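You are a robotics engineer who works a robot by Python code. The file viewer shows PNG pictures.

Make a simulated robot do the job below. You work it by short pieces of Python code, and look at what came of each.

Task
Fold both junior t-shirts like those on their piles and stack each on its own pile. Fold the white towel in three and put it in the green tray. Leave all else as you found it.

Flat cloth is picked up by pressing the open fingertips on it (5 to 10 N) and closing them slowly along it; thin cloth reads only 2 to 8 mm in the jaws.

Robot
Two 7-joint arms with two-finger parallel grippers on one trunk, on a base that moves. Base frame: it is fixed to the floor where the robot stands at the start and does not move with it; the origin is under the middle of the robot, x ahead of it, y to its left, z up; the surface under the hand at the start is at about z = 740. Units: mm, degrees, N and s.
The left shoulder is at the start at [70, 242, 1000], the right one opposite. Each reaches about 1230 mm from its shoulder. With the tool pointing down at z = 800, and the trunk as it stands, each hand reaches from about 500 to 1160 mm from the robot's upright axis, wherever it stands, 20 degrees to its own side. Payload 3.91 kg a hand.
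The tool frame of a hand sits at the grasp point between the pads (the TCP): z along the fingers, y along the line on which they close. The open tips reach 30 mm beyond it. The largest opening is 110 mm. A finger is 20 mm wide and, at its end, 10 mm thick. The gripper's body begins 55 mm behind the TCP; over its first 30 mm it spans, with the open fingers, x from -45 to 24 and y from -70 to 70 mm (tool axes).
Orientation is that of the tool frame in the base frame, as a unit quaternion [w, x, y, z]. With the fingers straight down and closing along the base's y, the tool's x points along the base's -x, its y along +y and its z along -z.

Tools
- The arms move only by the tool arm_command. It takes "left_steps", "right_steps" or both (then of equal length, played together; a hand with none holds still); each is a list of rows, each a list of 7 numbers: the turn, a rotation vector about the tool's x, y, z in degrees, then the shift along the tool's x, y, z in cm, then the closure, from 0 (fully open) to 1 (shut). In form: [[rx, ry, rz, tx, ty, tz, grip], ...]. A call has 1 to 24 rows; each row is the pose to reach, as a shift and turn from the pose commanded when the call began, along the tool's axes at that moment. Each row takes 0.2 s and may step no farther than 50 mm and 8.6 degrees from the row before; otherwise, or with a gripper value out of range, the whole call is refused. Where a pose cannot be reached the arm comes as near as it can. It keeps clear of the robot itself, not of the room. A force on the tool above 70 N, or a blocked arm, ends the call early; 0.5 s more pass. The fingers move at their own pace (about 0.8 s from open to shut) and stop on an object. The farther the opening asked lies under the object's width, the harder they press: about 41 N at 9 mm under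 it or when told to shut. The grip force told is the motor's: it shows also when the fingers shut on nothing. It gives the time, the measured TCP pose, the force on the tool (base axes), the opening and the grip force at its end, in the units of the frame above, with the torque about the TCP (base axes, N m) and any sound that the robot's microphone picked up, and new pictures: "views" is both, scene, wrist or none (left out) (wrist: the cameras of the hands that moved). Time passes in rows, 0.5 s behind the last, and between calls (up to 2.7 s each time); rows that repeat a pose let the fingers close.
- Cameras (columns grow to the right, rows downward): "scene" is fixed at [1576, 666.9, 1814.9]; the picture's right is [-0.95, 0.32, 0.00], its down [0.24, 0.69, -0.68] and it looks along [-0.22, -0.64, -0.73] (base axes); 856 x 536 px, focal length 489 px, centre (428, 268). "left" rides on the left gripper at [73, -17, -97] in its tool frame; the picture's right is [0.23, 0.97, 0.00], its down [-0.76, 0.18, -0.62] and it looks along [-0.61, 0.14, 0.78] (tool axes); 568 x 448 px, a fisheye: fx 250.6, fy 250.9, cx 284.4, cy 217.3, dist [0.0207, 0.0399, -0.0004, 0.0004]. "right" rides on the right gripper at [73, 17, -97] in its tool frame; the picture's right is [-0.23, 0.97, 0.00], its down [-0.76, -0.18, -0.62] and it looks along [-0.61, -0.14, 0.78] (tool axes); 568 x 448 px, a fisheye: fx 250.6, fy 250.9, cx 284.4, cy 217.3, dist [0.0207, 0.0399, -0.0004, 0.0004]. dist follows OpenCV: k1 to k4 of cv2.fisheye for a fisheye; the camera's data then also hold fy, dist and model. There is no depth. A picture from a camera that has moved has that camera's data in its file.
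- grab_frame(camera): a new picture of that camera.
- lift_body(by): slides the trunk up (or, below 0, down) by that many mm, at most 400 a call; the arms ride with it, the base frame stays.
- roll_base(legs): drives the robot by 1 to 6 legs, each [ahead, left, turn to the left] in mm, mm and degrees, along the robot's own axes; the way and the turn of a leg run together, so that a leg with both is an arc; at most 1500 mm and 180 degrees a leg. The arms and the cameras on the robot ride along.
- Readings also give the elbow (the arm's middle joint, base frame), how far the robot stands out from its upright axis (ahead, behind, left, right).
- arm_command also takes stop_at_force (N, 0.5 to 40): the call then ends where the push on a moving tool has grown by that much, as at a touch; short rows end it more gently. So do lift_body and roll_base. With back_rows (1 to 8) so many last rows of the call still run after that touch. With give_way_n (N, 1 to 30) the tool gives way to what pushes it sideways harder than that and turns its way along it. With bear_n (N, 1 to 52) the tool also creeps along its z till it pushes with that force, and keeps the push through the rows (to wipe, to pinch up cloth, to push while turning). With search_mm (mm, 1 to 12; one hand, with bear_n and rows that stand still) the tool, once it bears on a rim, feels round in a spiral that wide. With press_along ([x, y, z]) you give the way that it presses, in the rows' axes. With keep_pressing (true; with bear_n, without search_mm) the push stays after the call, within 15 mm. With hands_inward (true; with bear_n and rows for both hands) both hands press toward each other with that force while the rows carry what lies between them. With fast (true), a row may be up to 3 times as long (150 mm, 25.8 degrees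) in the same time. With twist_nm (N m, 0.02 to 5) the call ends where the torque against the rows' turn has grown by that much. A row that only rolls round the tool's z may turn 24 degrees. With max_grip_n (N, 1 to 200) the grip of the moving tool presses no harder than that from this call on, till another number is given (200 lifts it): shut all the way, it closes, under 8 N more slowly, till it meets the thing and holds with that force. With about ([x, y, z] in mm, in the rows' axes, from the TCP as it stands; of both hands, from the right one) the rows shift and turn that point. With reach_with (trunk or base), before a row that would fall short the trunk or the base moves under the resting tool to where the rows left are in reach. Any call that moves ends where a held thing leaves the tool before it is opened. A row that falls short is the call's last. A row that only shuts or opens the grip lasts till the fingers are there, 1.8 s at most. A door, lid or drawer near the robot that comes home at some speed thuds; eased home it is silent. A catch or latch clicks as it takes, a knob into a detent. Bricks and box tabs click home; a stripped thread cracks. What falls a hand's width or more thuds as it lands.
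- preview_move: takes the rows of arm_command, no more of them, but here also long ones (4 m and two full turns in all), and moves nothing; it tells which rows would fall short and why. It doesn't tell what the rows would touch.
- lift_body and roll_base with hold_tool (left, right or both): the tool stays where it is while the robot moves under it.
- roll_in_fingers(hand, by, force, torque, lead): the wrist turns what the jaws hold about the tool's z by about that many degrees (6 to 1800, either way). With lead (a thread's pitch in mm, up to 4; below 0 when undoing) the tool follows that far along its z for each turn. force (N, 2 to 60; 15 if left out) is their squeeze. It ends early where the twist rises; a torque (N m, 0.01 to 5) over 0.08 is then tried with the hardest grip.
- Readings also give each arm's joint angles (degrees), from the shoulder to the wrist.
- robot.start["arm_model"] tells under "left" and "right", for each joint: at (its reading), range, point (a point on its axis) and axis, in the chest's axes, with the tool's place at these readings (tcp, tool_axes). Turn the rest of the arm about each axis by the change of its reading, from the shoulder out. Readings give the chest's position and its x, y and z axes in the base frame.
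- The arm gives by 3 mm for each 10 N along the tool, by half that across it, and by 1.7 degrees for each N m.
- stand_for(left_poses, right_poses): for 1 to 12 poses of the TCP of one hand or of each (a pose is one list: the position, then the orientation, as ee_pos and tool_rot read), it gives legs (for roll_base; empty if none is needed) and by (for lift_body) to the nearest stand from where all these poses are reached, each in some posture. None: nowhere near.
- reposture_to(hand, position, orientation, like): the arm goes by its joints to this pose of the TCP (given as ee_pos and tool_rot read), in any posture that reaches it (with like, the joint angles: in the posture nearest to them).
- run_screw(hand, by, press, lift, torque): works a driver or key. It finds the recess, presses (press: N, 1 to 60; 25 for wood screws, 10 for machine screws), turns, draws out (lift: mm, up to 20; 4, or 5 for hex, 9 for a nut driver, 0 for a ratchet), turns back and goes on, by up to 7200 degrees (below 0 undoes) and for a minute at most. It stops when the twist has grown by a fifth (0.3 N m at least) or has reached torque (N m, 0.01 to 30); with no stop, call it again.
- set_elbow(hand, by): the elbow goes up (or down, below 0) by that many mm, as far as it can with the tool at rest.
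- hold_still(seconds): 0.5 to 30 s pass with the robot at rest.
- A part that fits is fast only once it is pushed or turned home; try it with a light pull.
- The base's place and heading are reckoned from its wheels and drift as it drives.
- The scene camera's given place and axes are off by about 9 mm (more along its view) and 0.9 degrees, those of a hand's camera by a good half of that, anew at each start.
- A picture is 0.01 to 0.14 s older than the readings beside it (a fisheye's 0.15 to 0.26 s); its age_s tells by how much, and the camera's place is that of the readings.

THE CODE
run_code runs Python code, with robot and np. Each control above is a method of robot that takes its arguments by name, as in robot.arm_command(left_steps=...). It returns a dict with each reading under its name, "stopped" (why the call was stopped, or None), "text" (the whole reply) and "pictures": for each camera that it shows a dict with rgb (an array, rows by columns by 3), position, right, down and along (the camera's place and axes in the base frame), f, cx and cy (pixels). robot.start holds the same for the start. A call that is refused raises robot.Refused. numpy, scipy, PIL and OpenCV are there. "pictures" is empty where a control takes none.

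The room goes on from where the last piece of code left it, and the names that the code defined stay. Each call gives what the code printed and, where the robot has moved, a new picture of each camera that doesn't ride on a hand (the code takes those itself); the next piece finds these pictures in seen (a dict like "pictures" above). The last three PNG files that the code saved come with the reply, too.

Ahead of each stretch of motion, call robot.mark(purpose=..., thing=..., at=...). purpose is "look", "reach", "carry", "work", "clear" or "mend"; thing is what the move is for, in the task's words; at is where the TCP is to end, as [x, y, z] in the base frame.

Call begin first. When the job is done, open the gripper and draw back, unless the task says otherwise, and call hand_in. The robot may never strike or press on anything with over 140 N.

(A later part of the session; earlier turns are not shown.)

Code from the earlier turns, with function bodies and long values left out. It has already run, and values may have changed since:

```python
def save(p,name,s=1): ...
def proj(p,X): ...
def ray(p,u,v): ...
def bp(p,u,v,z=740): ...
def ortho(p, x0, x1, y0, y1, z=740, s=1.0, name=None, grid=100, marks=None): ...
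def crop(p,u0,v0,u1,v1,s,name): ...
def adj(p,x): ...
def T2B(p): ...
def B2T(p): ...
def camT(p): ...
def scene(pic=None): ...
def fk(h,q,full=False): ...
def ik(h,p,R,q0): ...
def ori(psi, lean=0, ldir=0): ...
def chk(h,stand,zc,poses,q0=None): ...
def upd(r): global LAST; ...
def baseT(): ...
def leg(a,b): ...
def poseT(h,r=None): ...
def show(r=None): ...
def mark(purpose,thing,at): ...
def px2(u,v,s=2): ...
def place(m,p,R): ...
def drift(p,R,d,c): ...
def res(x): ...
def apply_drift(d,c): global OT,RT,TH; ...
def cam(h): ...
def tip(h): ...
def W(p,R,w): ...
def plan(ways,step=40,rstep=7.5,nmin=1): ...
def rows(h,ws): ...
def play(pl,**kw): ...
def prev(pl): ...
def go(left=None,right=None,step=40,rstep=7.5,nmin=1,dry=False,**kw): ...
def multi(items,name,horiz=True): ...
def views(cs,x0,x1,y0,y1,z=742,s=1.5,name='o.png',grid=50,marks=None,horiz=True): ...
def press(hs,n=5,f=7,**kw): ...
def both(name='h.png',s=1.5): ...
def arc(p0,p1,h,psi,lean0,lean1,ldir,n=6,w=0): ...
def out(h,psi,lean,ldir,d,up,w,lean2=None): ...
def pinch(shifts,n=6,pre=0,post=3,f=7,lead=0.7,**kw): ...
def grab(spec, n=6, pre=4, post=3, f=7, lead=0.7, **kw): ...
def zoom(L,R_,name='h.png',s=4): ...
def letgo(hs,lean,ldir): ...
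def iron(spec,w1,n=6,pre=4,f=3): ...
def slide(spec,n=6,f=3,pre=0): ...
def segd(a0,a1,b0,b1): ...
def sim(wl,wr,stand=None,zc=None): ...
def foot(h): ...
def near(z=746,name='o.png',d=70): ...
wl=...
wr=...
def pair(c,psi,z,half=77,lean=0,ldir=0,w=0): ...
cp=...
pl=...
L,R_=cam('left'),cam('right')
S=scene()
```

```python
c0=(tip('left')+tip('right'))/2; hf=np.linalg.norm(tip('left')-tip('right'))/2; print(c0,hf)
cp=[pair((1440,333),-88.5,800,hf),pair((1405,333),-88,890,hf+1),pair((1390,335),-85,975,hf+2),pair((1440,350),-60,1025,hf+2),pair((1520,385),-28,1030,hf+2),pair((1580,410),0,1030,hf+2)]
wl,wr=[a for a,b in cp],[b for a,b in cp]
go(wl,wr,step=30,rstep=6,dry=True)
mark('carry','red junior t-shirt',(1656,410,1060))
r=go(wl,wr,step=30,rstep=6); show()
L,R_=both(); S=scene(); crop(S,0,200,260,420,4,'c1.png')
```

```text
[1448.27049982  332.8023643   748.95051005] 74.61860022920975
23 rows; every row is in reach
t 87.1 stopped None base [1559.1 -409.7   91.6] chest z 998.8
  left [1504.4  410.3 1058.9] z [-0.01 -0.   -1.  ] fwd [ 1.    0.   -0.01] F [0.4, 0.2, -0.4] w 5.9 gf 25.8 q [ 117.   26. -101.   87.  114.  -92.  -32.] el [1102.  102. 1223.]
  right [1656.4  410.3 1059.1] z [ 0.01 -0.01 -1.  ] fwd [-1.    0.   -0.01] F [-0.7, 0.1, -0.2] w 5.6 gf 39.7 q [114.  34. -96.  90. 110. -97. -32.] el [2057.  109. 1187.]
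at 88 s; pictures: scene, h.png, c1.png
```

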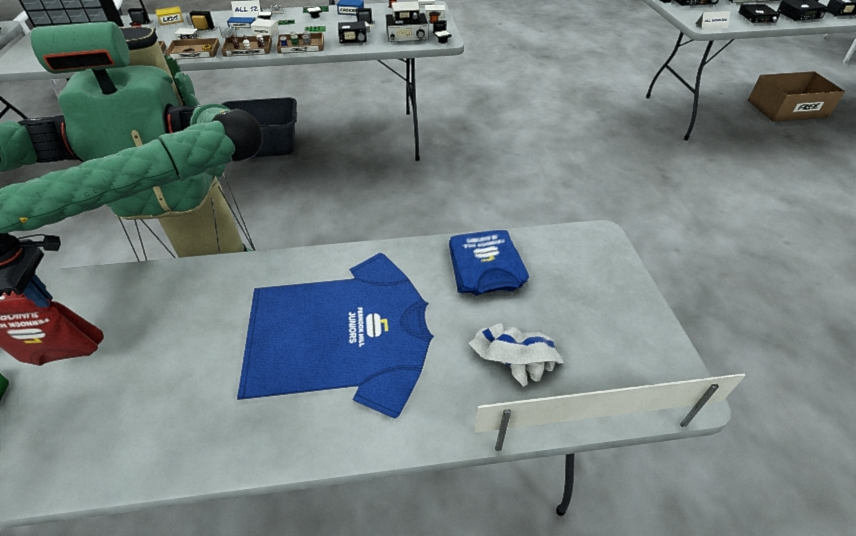

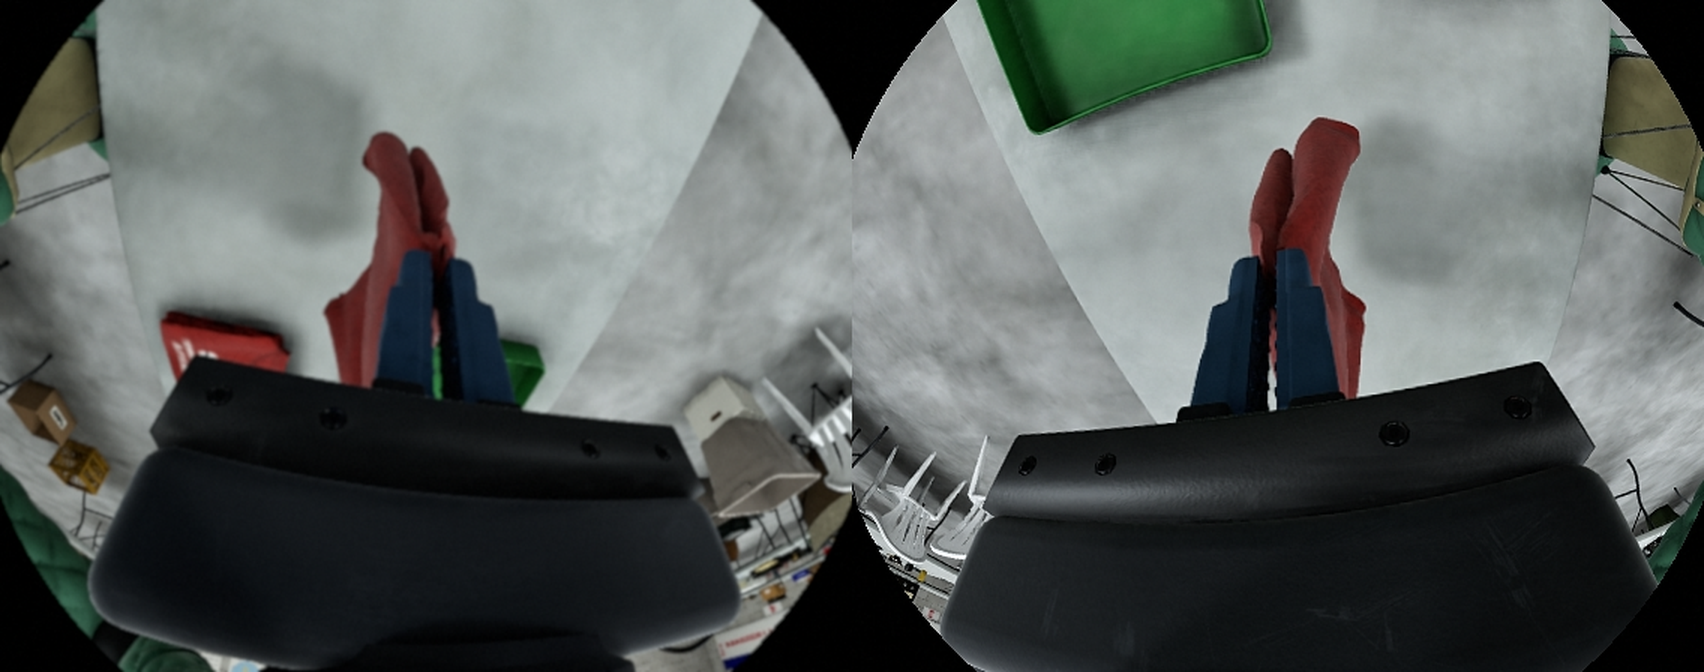

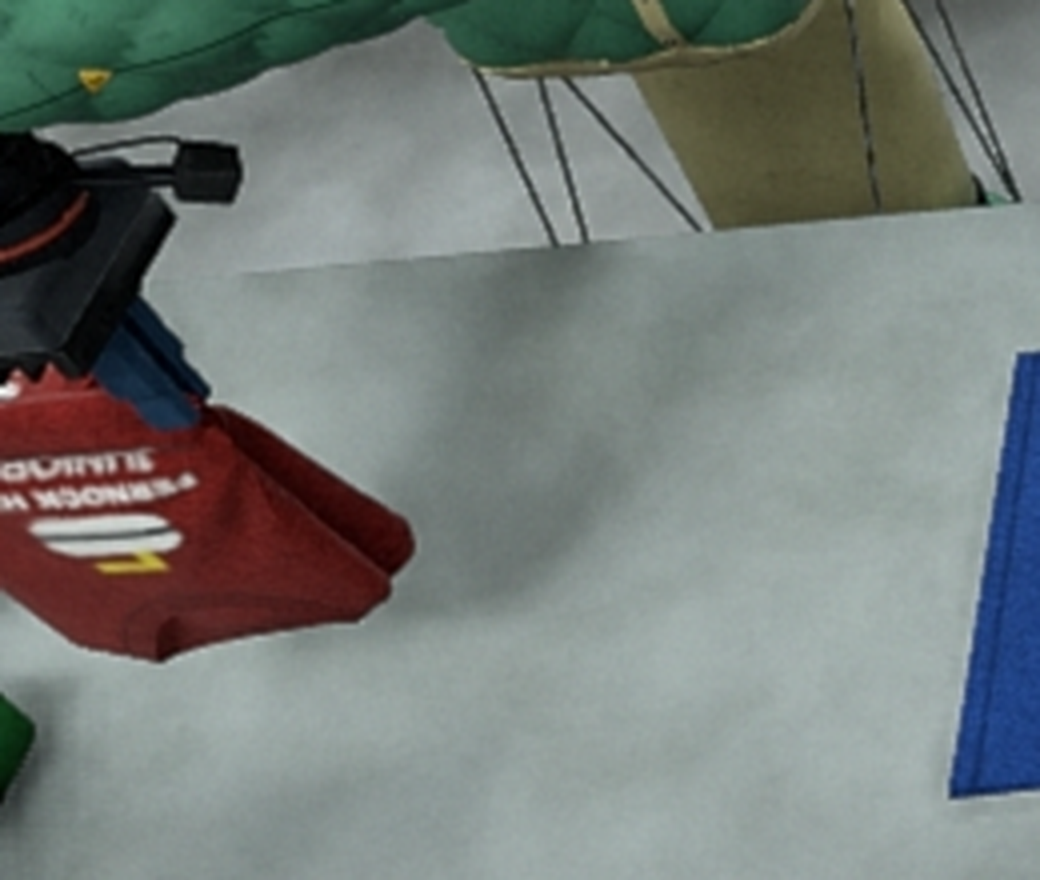

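```python
cp=[pair((1889,290),2,1030),pair((1889,260),2,960),pair((1889,180),2,890,lean=20,ldir=-90),pair((1889,75),2,800,lean=45,ldir=-90)]
sim([a for a,b in cp],[b for a,b in cp],stand=(1868,-535,91.6))
mark('carry','red junior t-shirt',(1965,285,1060))
r=upd(robot.roll_base(legs=[leg(baseT(),(1868,-535,91.6))])); show()
L,R_=both(); views([L,R_],1700,2120,-30,450,s=1.8,z=775)
```

```text
l [1812.  287. 1030.] e0 q[ 116   25 -102   84  114  -92  -32] elz1218 r [1966.  293. 1030.] e0 q[112  33 -97  87 109 -97 -36] elz1180 gap 154
 l [1812.  257.  960.] e0 q[ 113   27 -104   92  111  -87  -28] elz1193 r [1966.  263.  960.] e0 q[109  36 -98  95 106 -92 -32] elz1152 gap 154
 l [1812.  177.  890.] e0 q[ 113   34 -106  116   86  -76   -7] elz1176 r [1966.  183.  890.] e0 q[ 107   43 -100  119   83  -82  -14] elz1123 gap 154
 l [1812.   72.  800.] e0 q[ 104   34 -111  139   44  -86   22] elz1103 r [1966.   78.  800.] e1 q[  97   45 -105  142   42  -88   11] elz1047 gap 153
t 90.5 stopped None base [1869.2 -531.4   91.4] chest z 998.7
  left [1813.1  287.  1057.5] z [-0. -0. -1.] fwd [ 1.  0. -0.] F [0.4, 0.1, 0.1] w 5.9 gf 26.1 q [ 117.   26. -101.   87.  114.  -92.  -32.] el [1411.  -21. 1222.]
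  right [1965.   286.2 1058.3] z [ 0.01 -0.01 -1.  ] fwd [-1.    0.01 -0.01] F [-0.9, 0.3, -0.5] w 5.6 gf 39.4 q [114.  33. -96.  90. 110. -97. -32.] el [2365.  -17. 1187.]
at 91 s; pictures: scene, h.png, o.png
```

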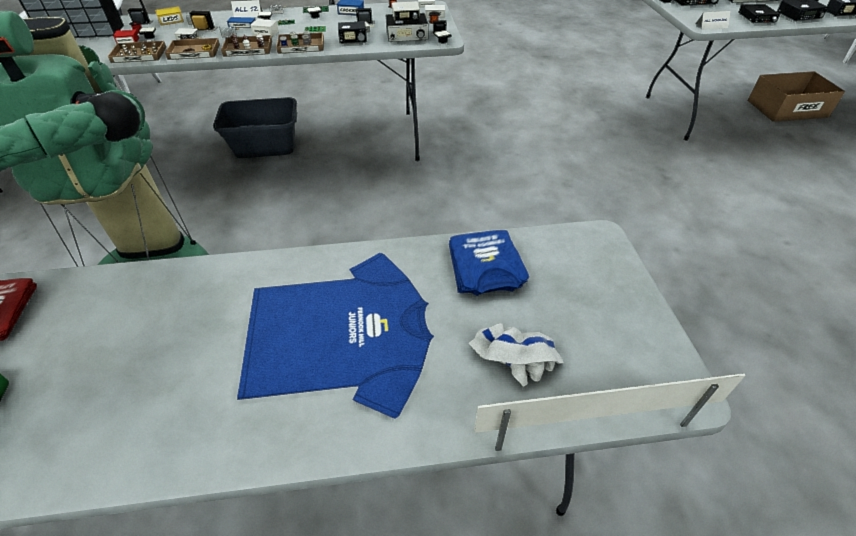

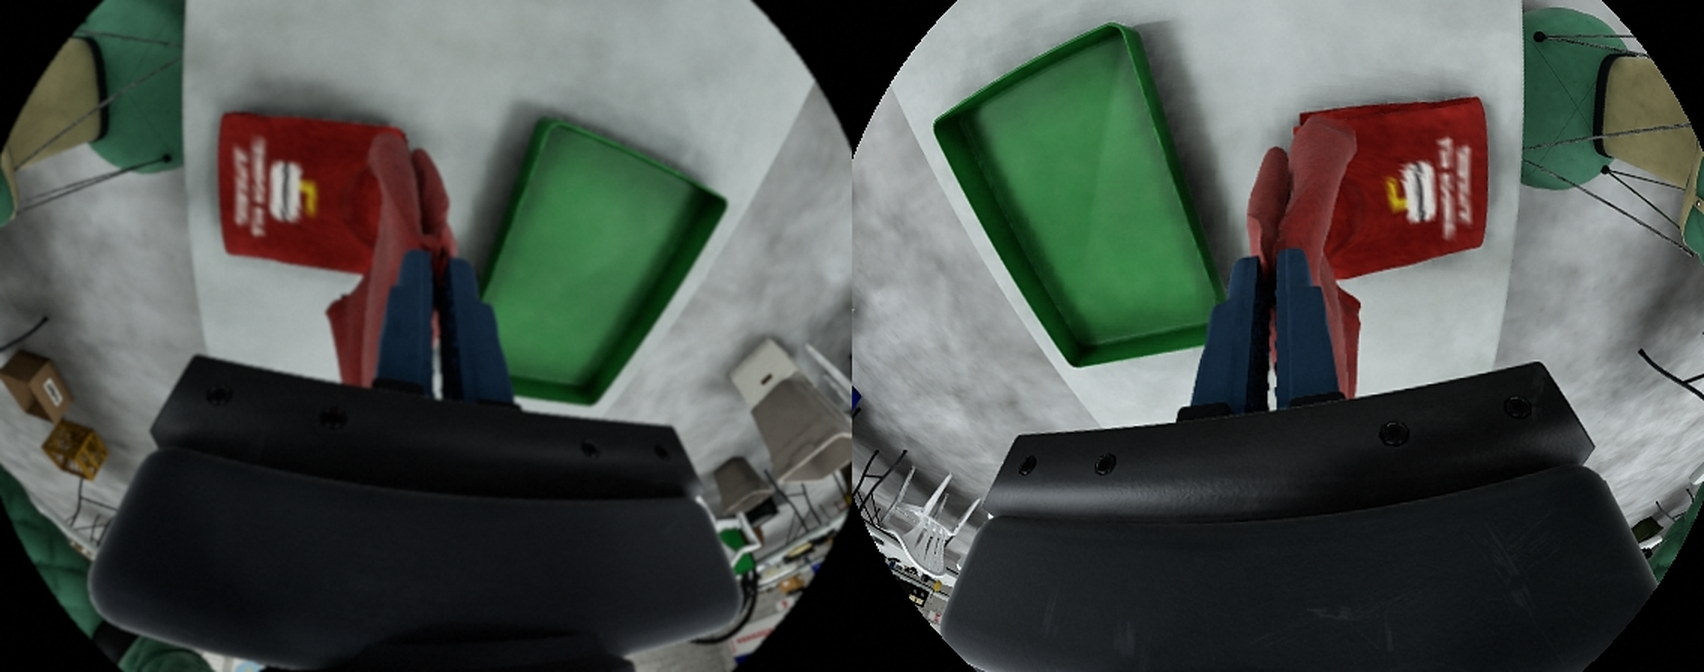

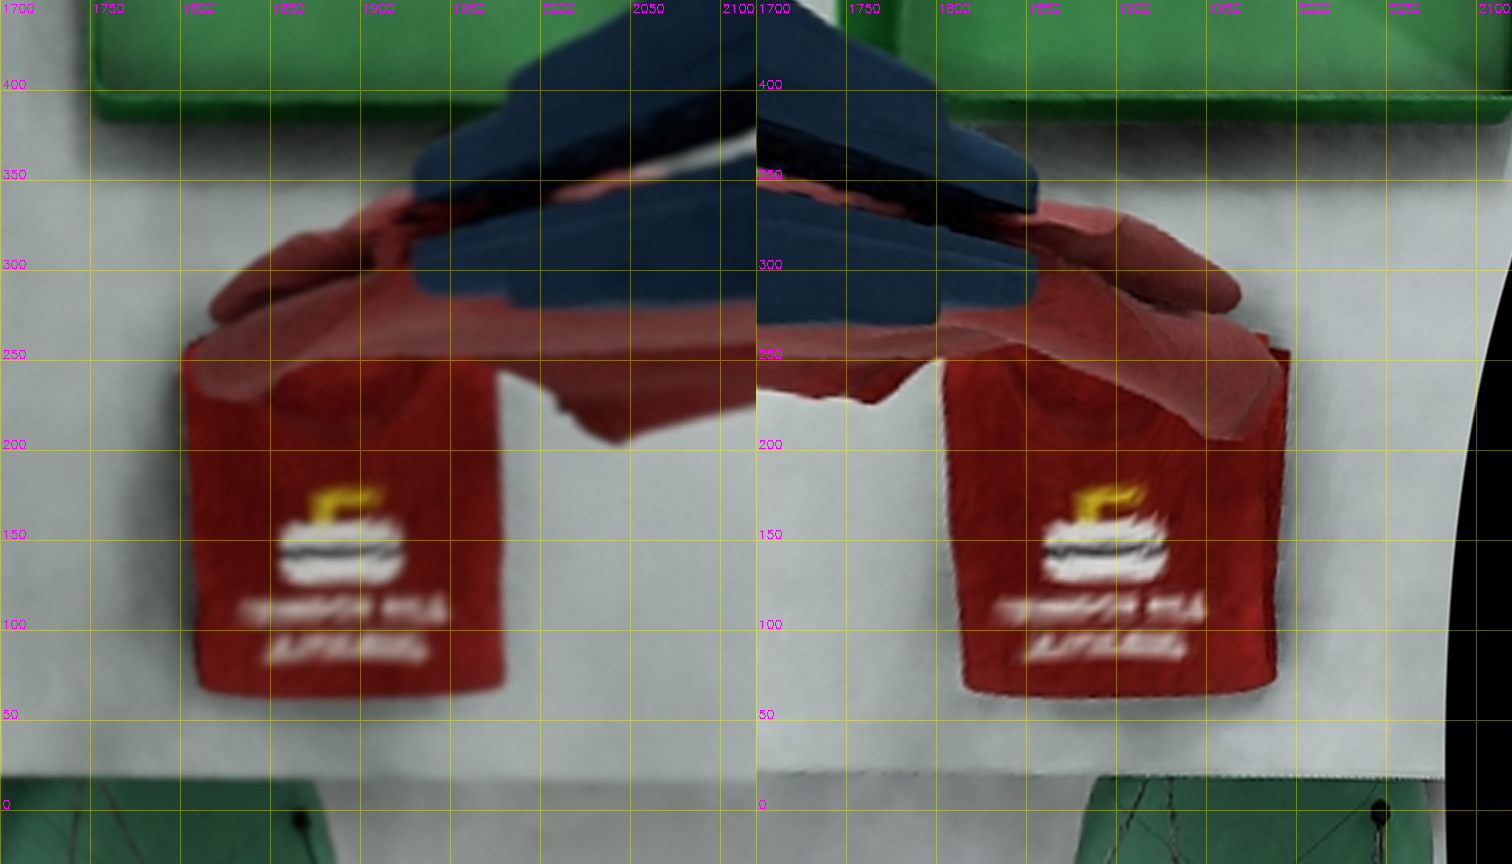

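```python
hf2=hf+2
cp=[pair((1886,335),2,1005,hf2),pair((1885,352),2,960,hf2),pair((1887,300),2,948,hf2,6,-90),pair((1889,240),2,932,hf2,14,-90),pair((1891,190),2,900,hf2,22,-90)]
wl,wr=[a for a,b in cp],[b for a,b in cp]
mark('carry','red junior t-shirt',(1967,180,930))
r=go(wl,wr,step=22); show()
L,R_=both(); S=scene()
```

```text
t 94.4 stopped None base [1868.9 -531.2   91.4] chest z 998.5
  left [1815.4  175.4  928.4] z [-0.    0.38 -0.93] fwd [1.   0.04 0.01] F [0.5, 0.4, -0.8] w 5.9 gf 26.1 q [ 117.   34. -108.  118.   86.  -74.   -5.] el [1345.  -50. 1204.]
  right [1967.7  180.8  928.2] z [-0.01  0.37 -0.93] fwd [-1.   -0.03 -0.01] F [-0.8, 0.1, 0.1] w 5.6 gf 38.5 q [ 111.   43. -101.  120.   83.  -80.  -13.] el [2445.  -55. 1141.]
at 95 s; pictures: scene, h.png
```

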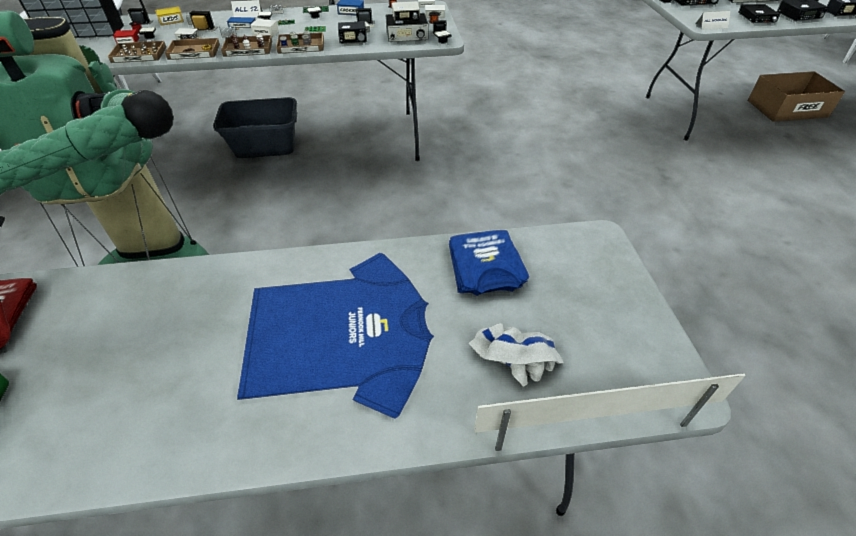

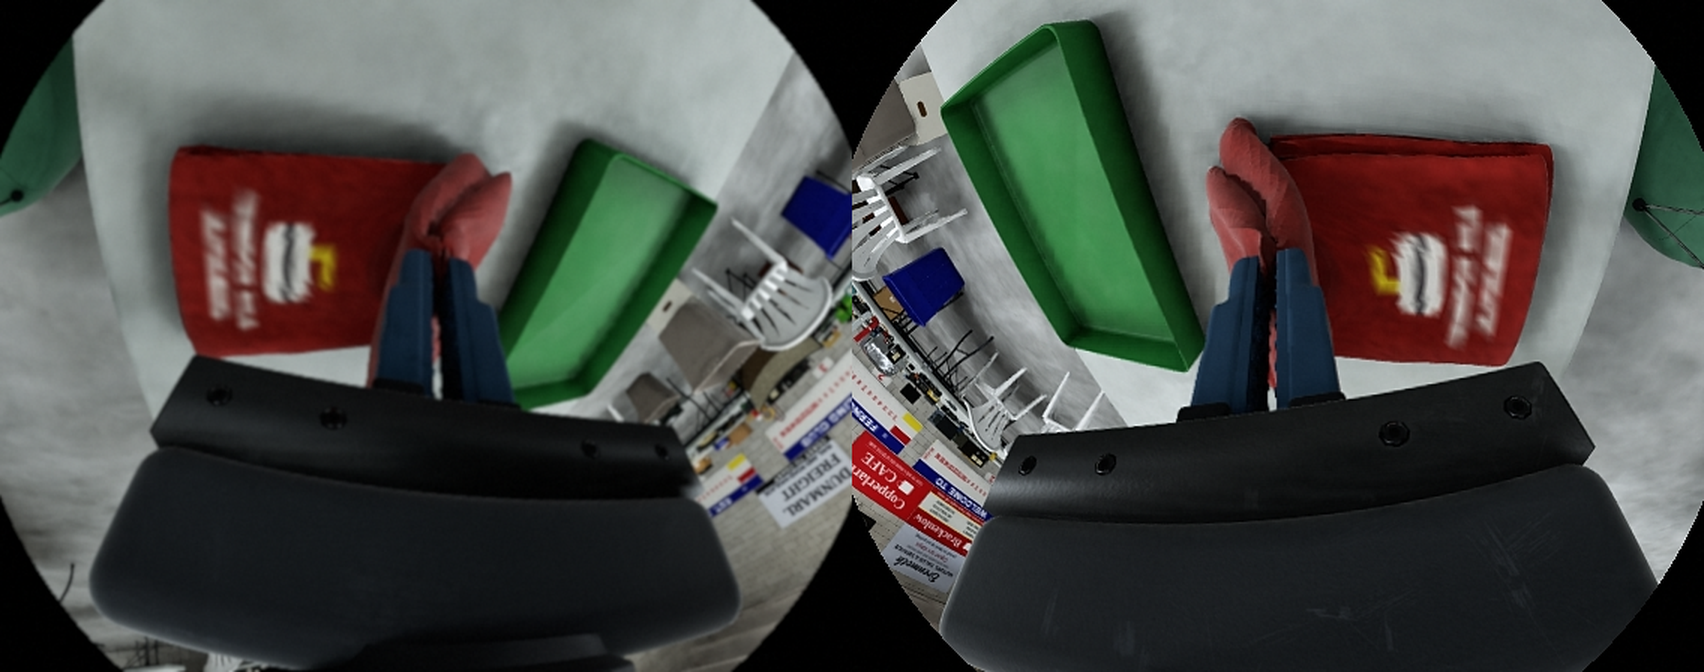

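```python
cp=[pair((1892,145),2,862,hf2,29,-90),pair((1893,108),2,824,hf2,36,-90),pair((1894,84),2,794,hf2,42,-90)]
wl,wr=[a for a,b in cp],[b for a,b in cp]
mark('carry','red junior t-shirt',(1971,66,816))
r=go(wl,wr,step=20); show()
L,R_=both(); S=scene(); views([L,R_,S],1740,2040,0,340,s=1.8,z=788)
```

```text
t 97.2 stopped None base [1868.9 -531.1   91.4] chest z 999.2
  left [1817.1   61.3  816.9] z [ 0.    0.67 -0.74] fwd [1.   0.02 0.02] F [1.1, 1.4, 2.8] w 5.9 gf 25.2 q [ 111.   32. -117.  139.   49.  -80.   26.] el [1359.  -22. 1159.]
  right [1971.6   66.9  816.7] z [ 0.    0.68 -0.74] fwd [-1.   -0.03 -0.03] F [-0.7, 1.2, 2.3] w 5.6 gf 39.5 q [ 104.   45. -110.  142.   45.  -84.   12.] el [2455.  -48. 1085.]
at 98 s; pictures: scene, h.png, o.png
```

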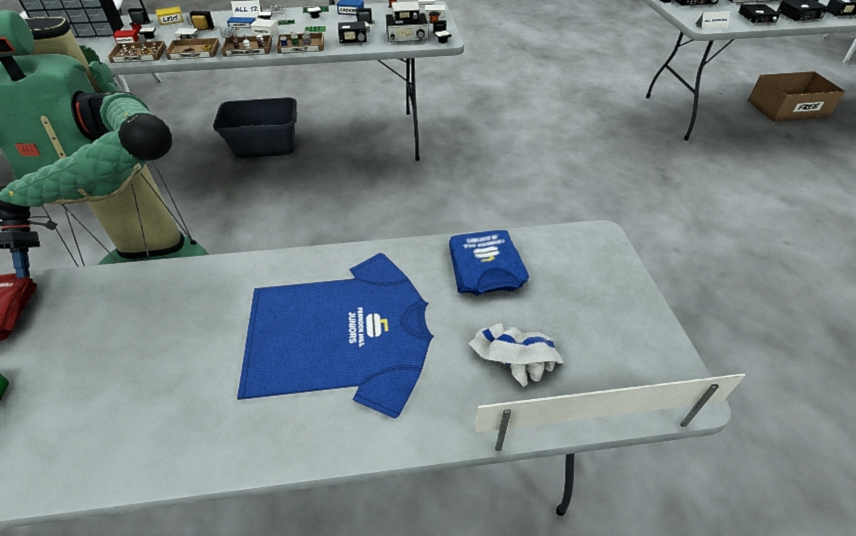

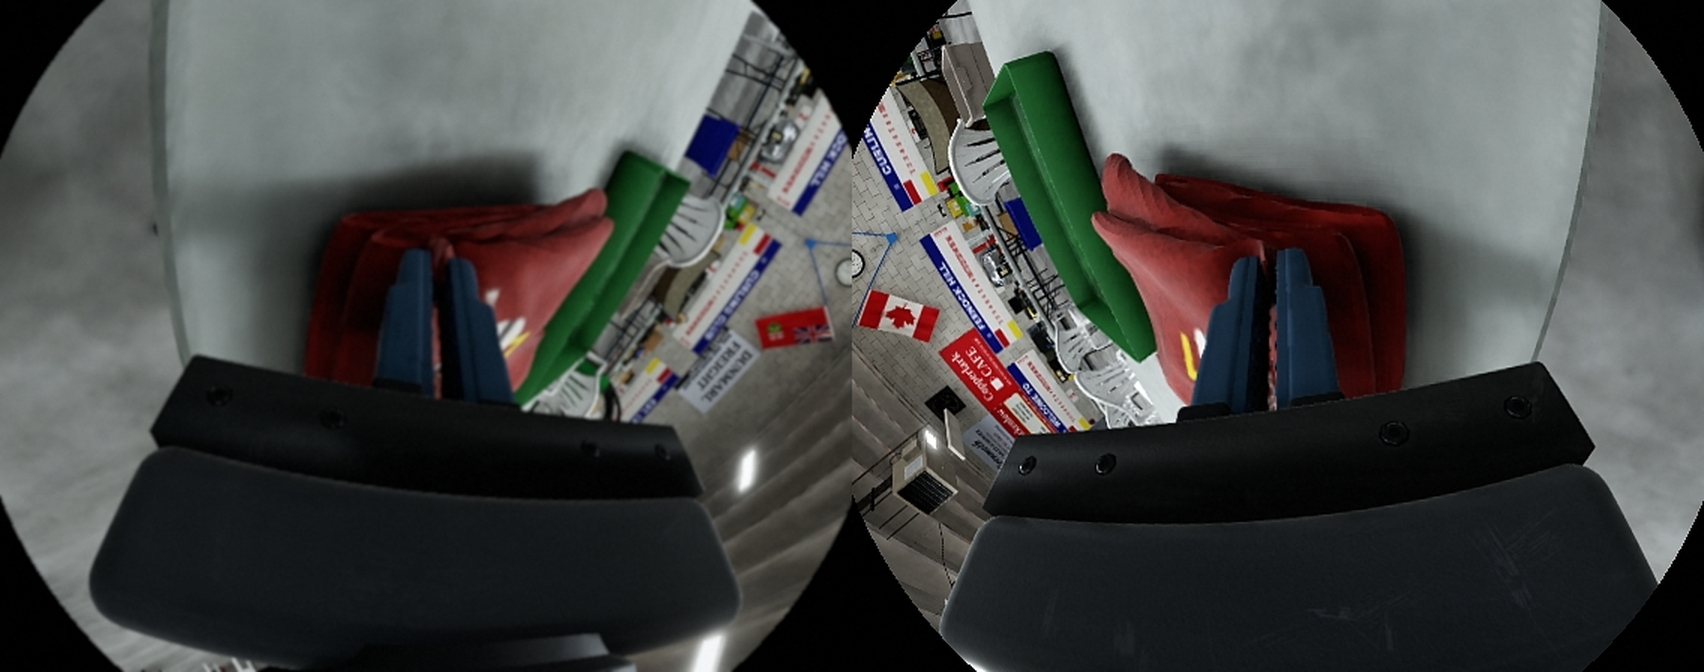

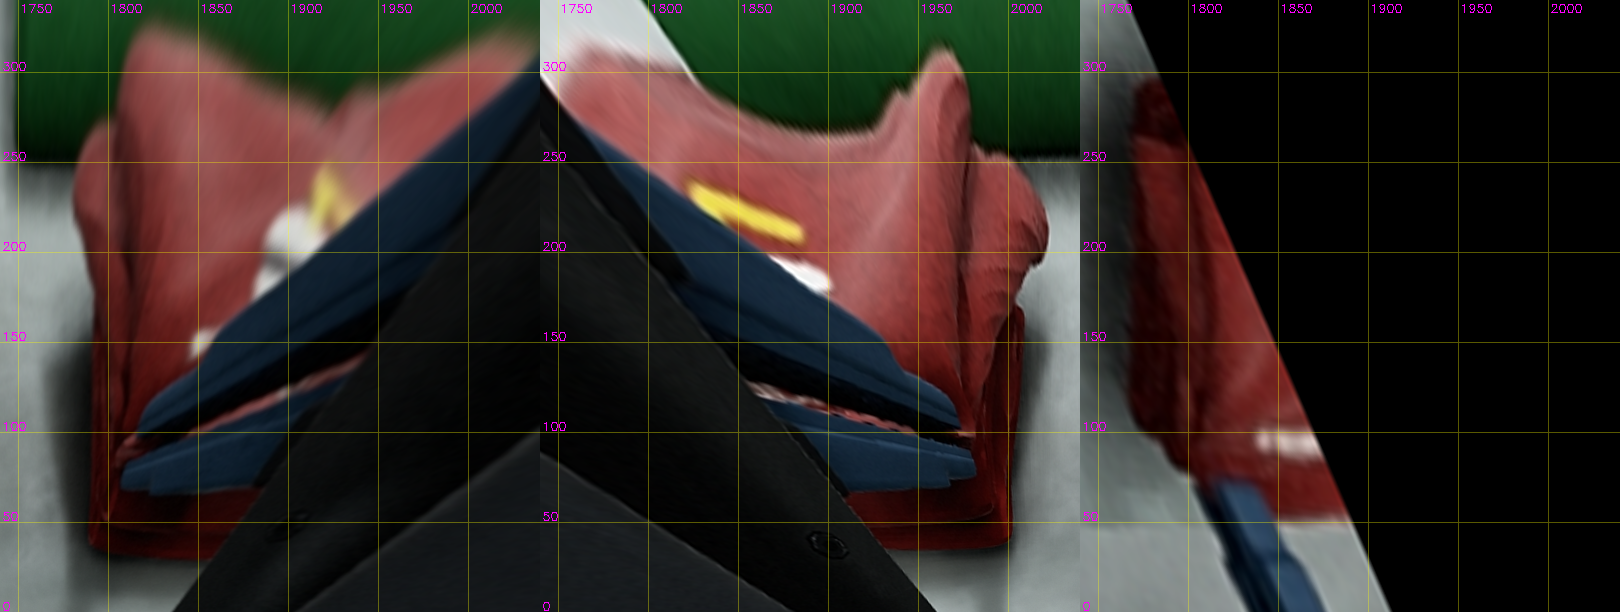

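```python
def rel(h,dv,lean,ldir,psi,w): return W(tip(h)+dv,ori(psi,lean,ldir),w)
seq=[((0,-5,3),42,0),((0,-9,3),42,0),((0,-9,5),42,12),((0,-10,9),42,19),((0,-15,15),41,24),((0,-23,26),38,27),((0,-30,48),31,30),((0,-25,78),24,32),((0,-8,108),17,34),((0,20,135),10,36),((0,50,155),3,36)]
pl={h:[rel(h,d,l,-90,ps,w) for d,l,w in seq] for h,ps in (('left',2),('right',182))}
prev(pl)
mark('clear','red junior t-shirt',(1971,135,980))
r=play(pl); show()
L,R_=both(); S=scene(); views([L,R_,S],1740,2040,0,340,s=1.8,z=795)
```

```text
11 rows; every row is in reach
t 104.0 stopped None base [1868.9 -531.2   91.4] chest z 998.5
  left [1817.2  131.3  978.1] z [-0.    0.04 -1.  ] fwd [ 1.    0.04 -0.  ] F [-0.1, 0.3, 0.0] w 36.8 gf 0.0 q [ 118.   34. -103.  113.  110.  -83.  -13.] el [1346.  -54. 1213.]
  right [1971.6  136.6  977.8] z [ 0.    0.05 -1.  ] fwd [-1.   -0.04 -0.  ] F [0.1, -0.1, 0.4] w 34.3 gf 0.1 q [113.  43. -97. 116. 106. -90. -18.] el [2440.  -58. 1159.]
at 104 s; pictures: scene, h.png, o.png
```

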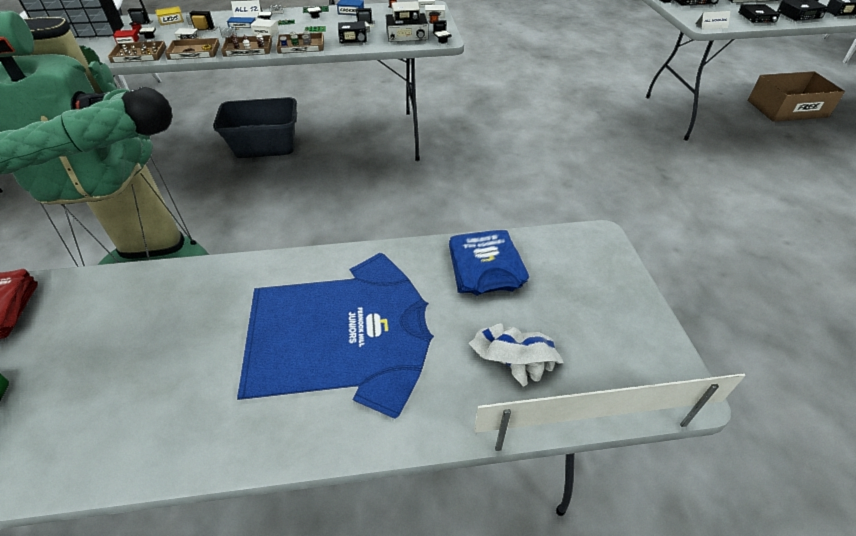

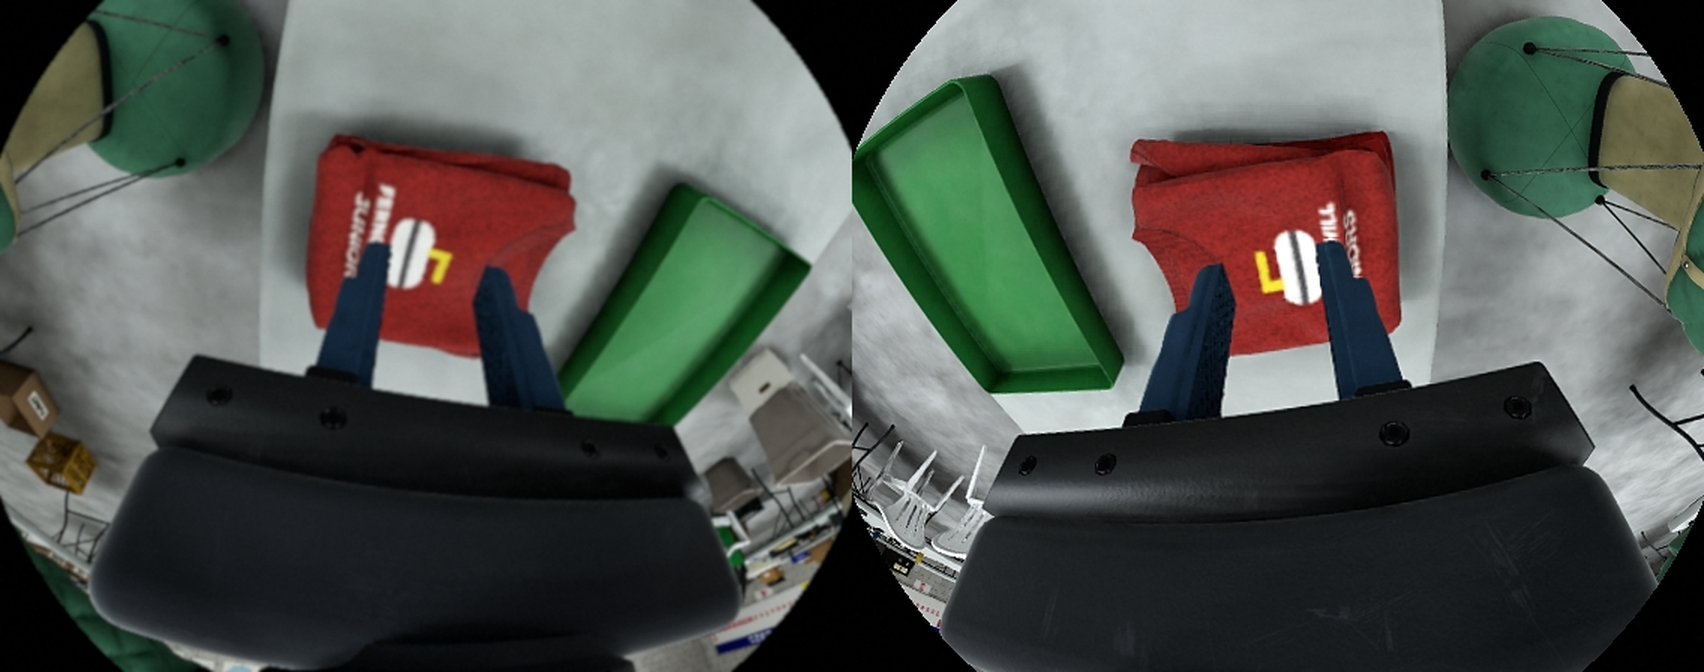

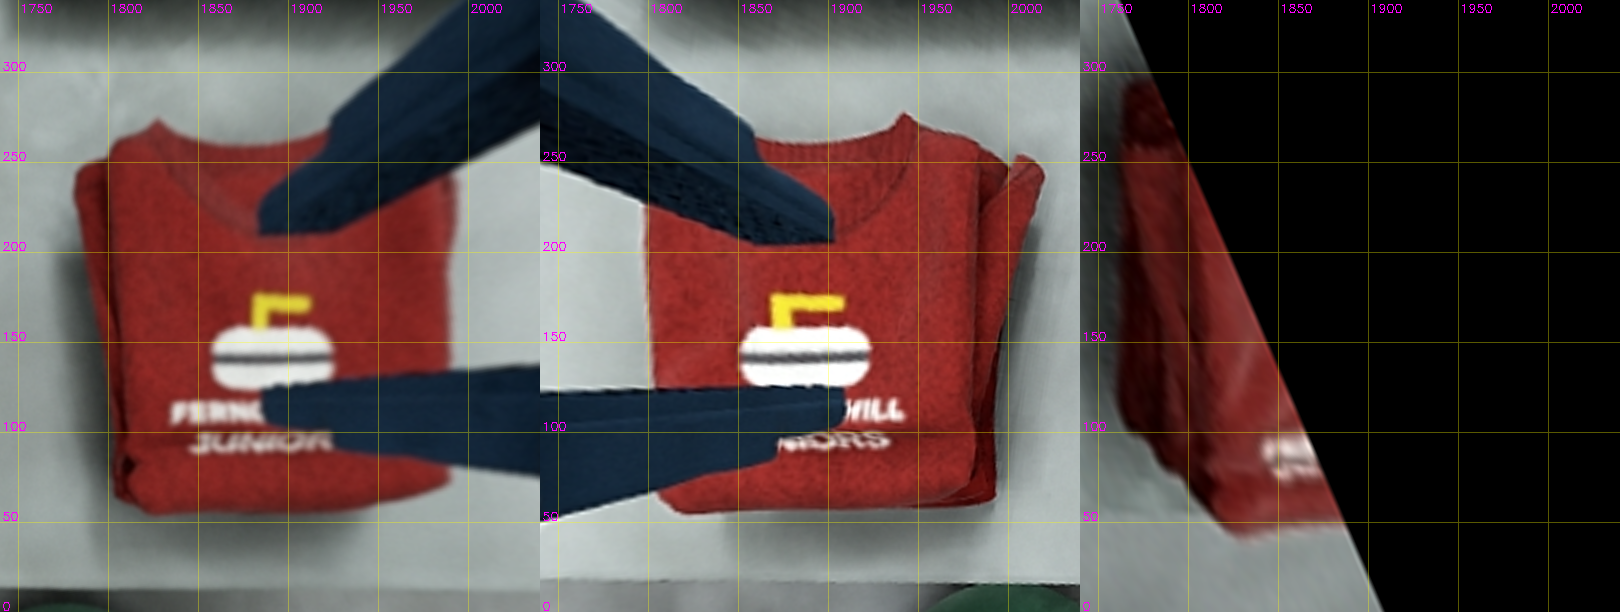

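```python
crop(R_,170,70,380,190,6,'c1.png'); crop(L,195,75,400,190,6,'c2.png'); crop(S,0,255,60,350,9,'c3.png')
```

```text
at 104 s; pictures: c1.png, c2.png, c3.png
```

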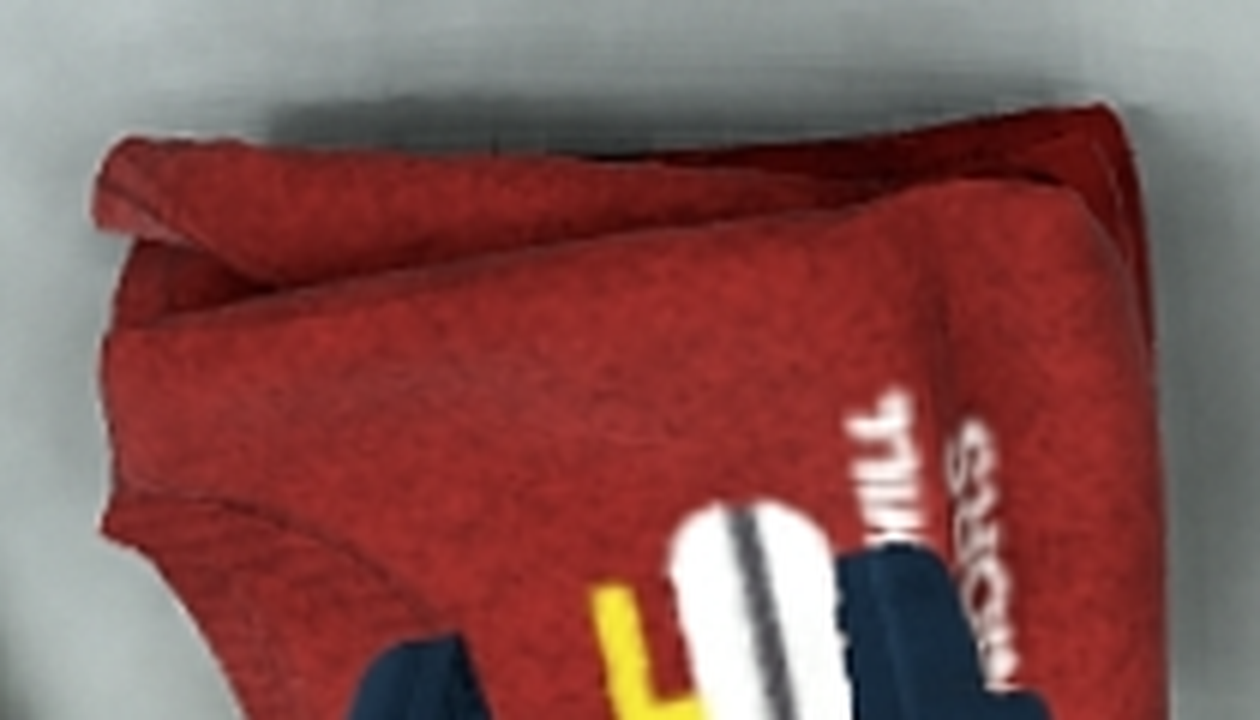

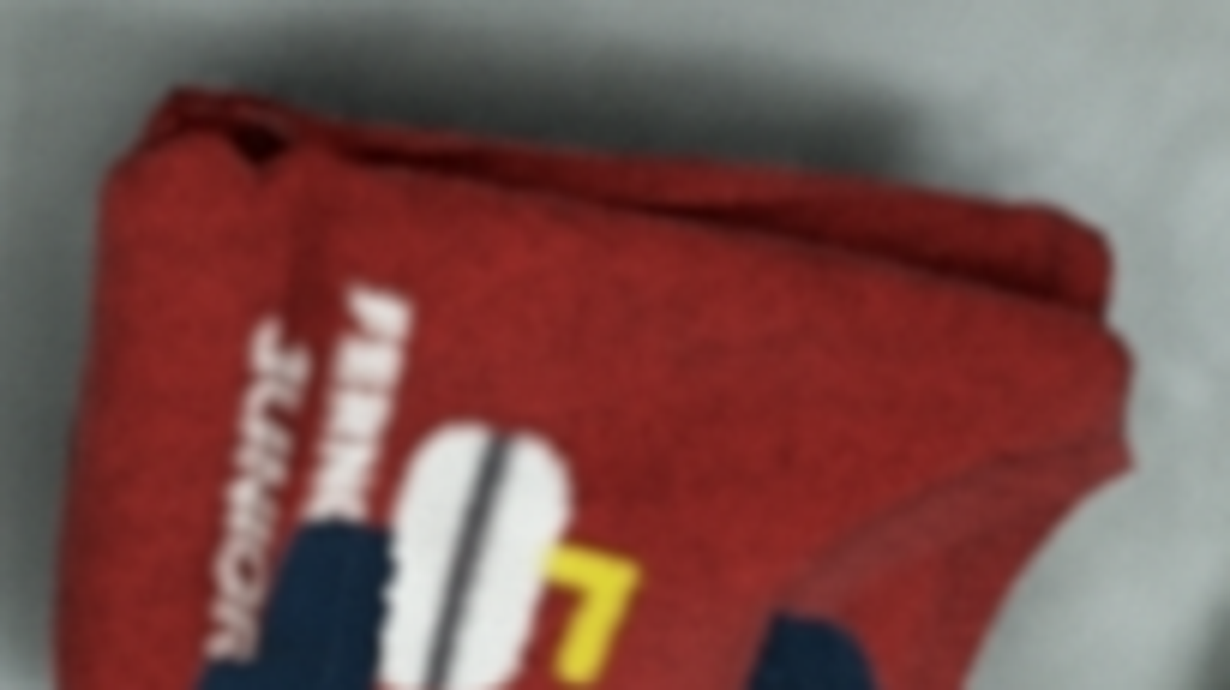

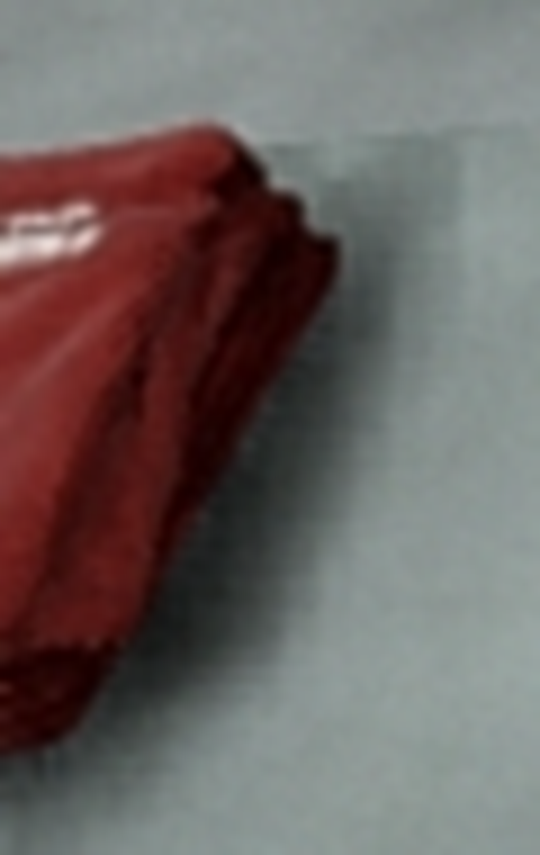

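```python
wl=[W((1772,185,860),ori(2),40),W((1755,212,775),ori(2),40),W((1765,212,766),ori(2),40)]
wr=[W((2022,190,860),ori(182),40),W((2046,216,772),ori(182),40),W((2036,216,762),ori(182),40)]
mark('mend','red junior t-shirt',(1994,216,793))
r=go(wl,wr,step=35)
L,R_=both('h0.png')
r=go([W((1790,212,768),ori(2),40)],[W((1992,216,765),ori(182),40)],step=8); show()
L,R_=both()
```

```text
t 107.5 stopped None base [1868.9 -531.2   91.4] chest z 998.1
  left [1785.8  212.5  798.3] z [-0.01 -0.   -1.  ] fwd [ 1.    0.05 -0.01] F [-15.2, 2.7, 2.5] w 39.9 gf 0.0 q [ 105.   33. -110.  105.   99.  -76.  -19.] el [1351.  -13. 1113.]
  right [1996.6  216.1  794.6] z [ 0.01  0.   -1.  ] fwd [-1.   -0.02 -0.01] F [16.4, -3.4, 0.1] w 38.1 gf 0.1 q [ 101.   42. -105.  108.   95.  -80.  -25.] el [2431.  -27. 1074.]
at 108 s; pictures: scene, h0.png, h.png
```

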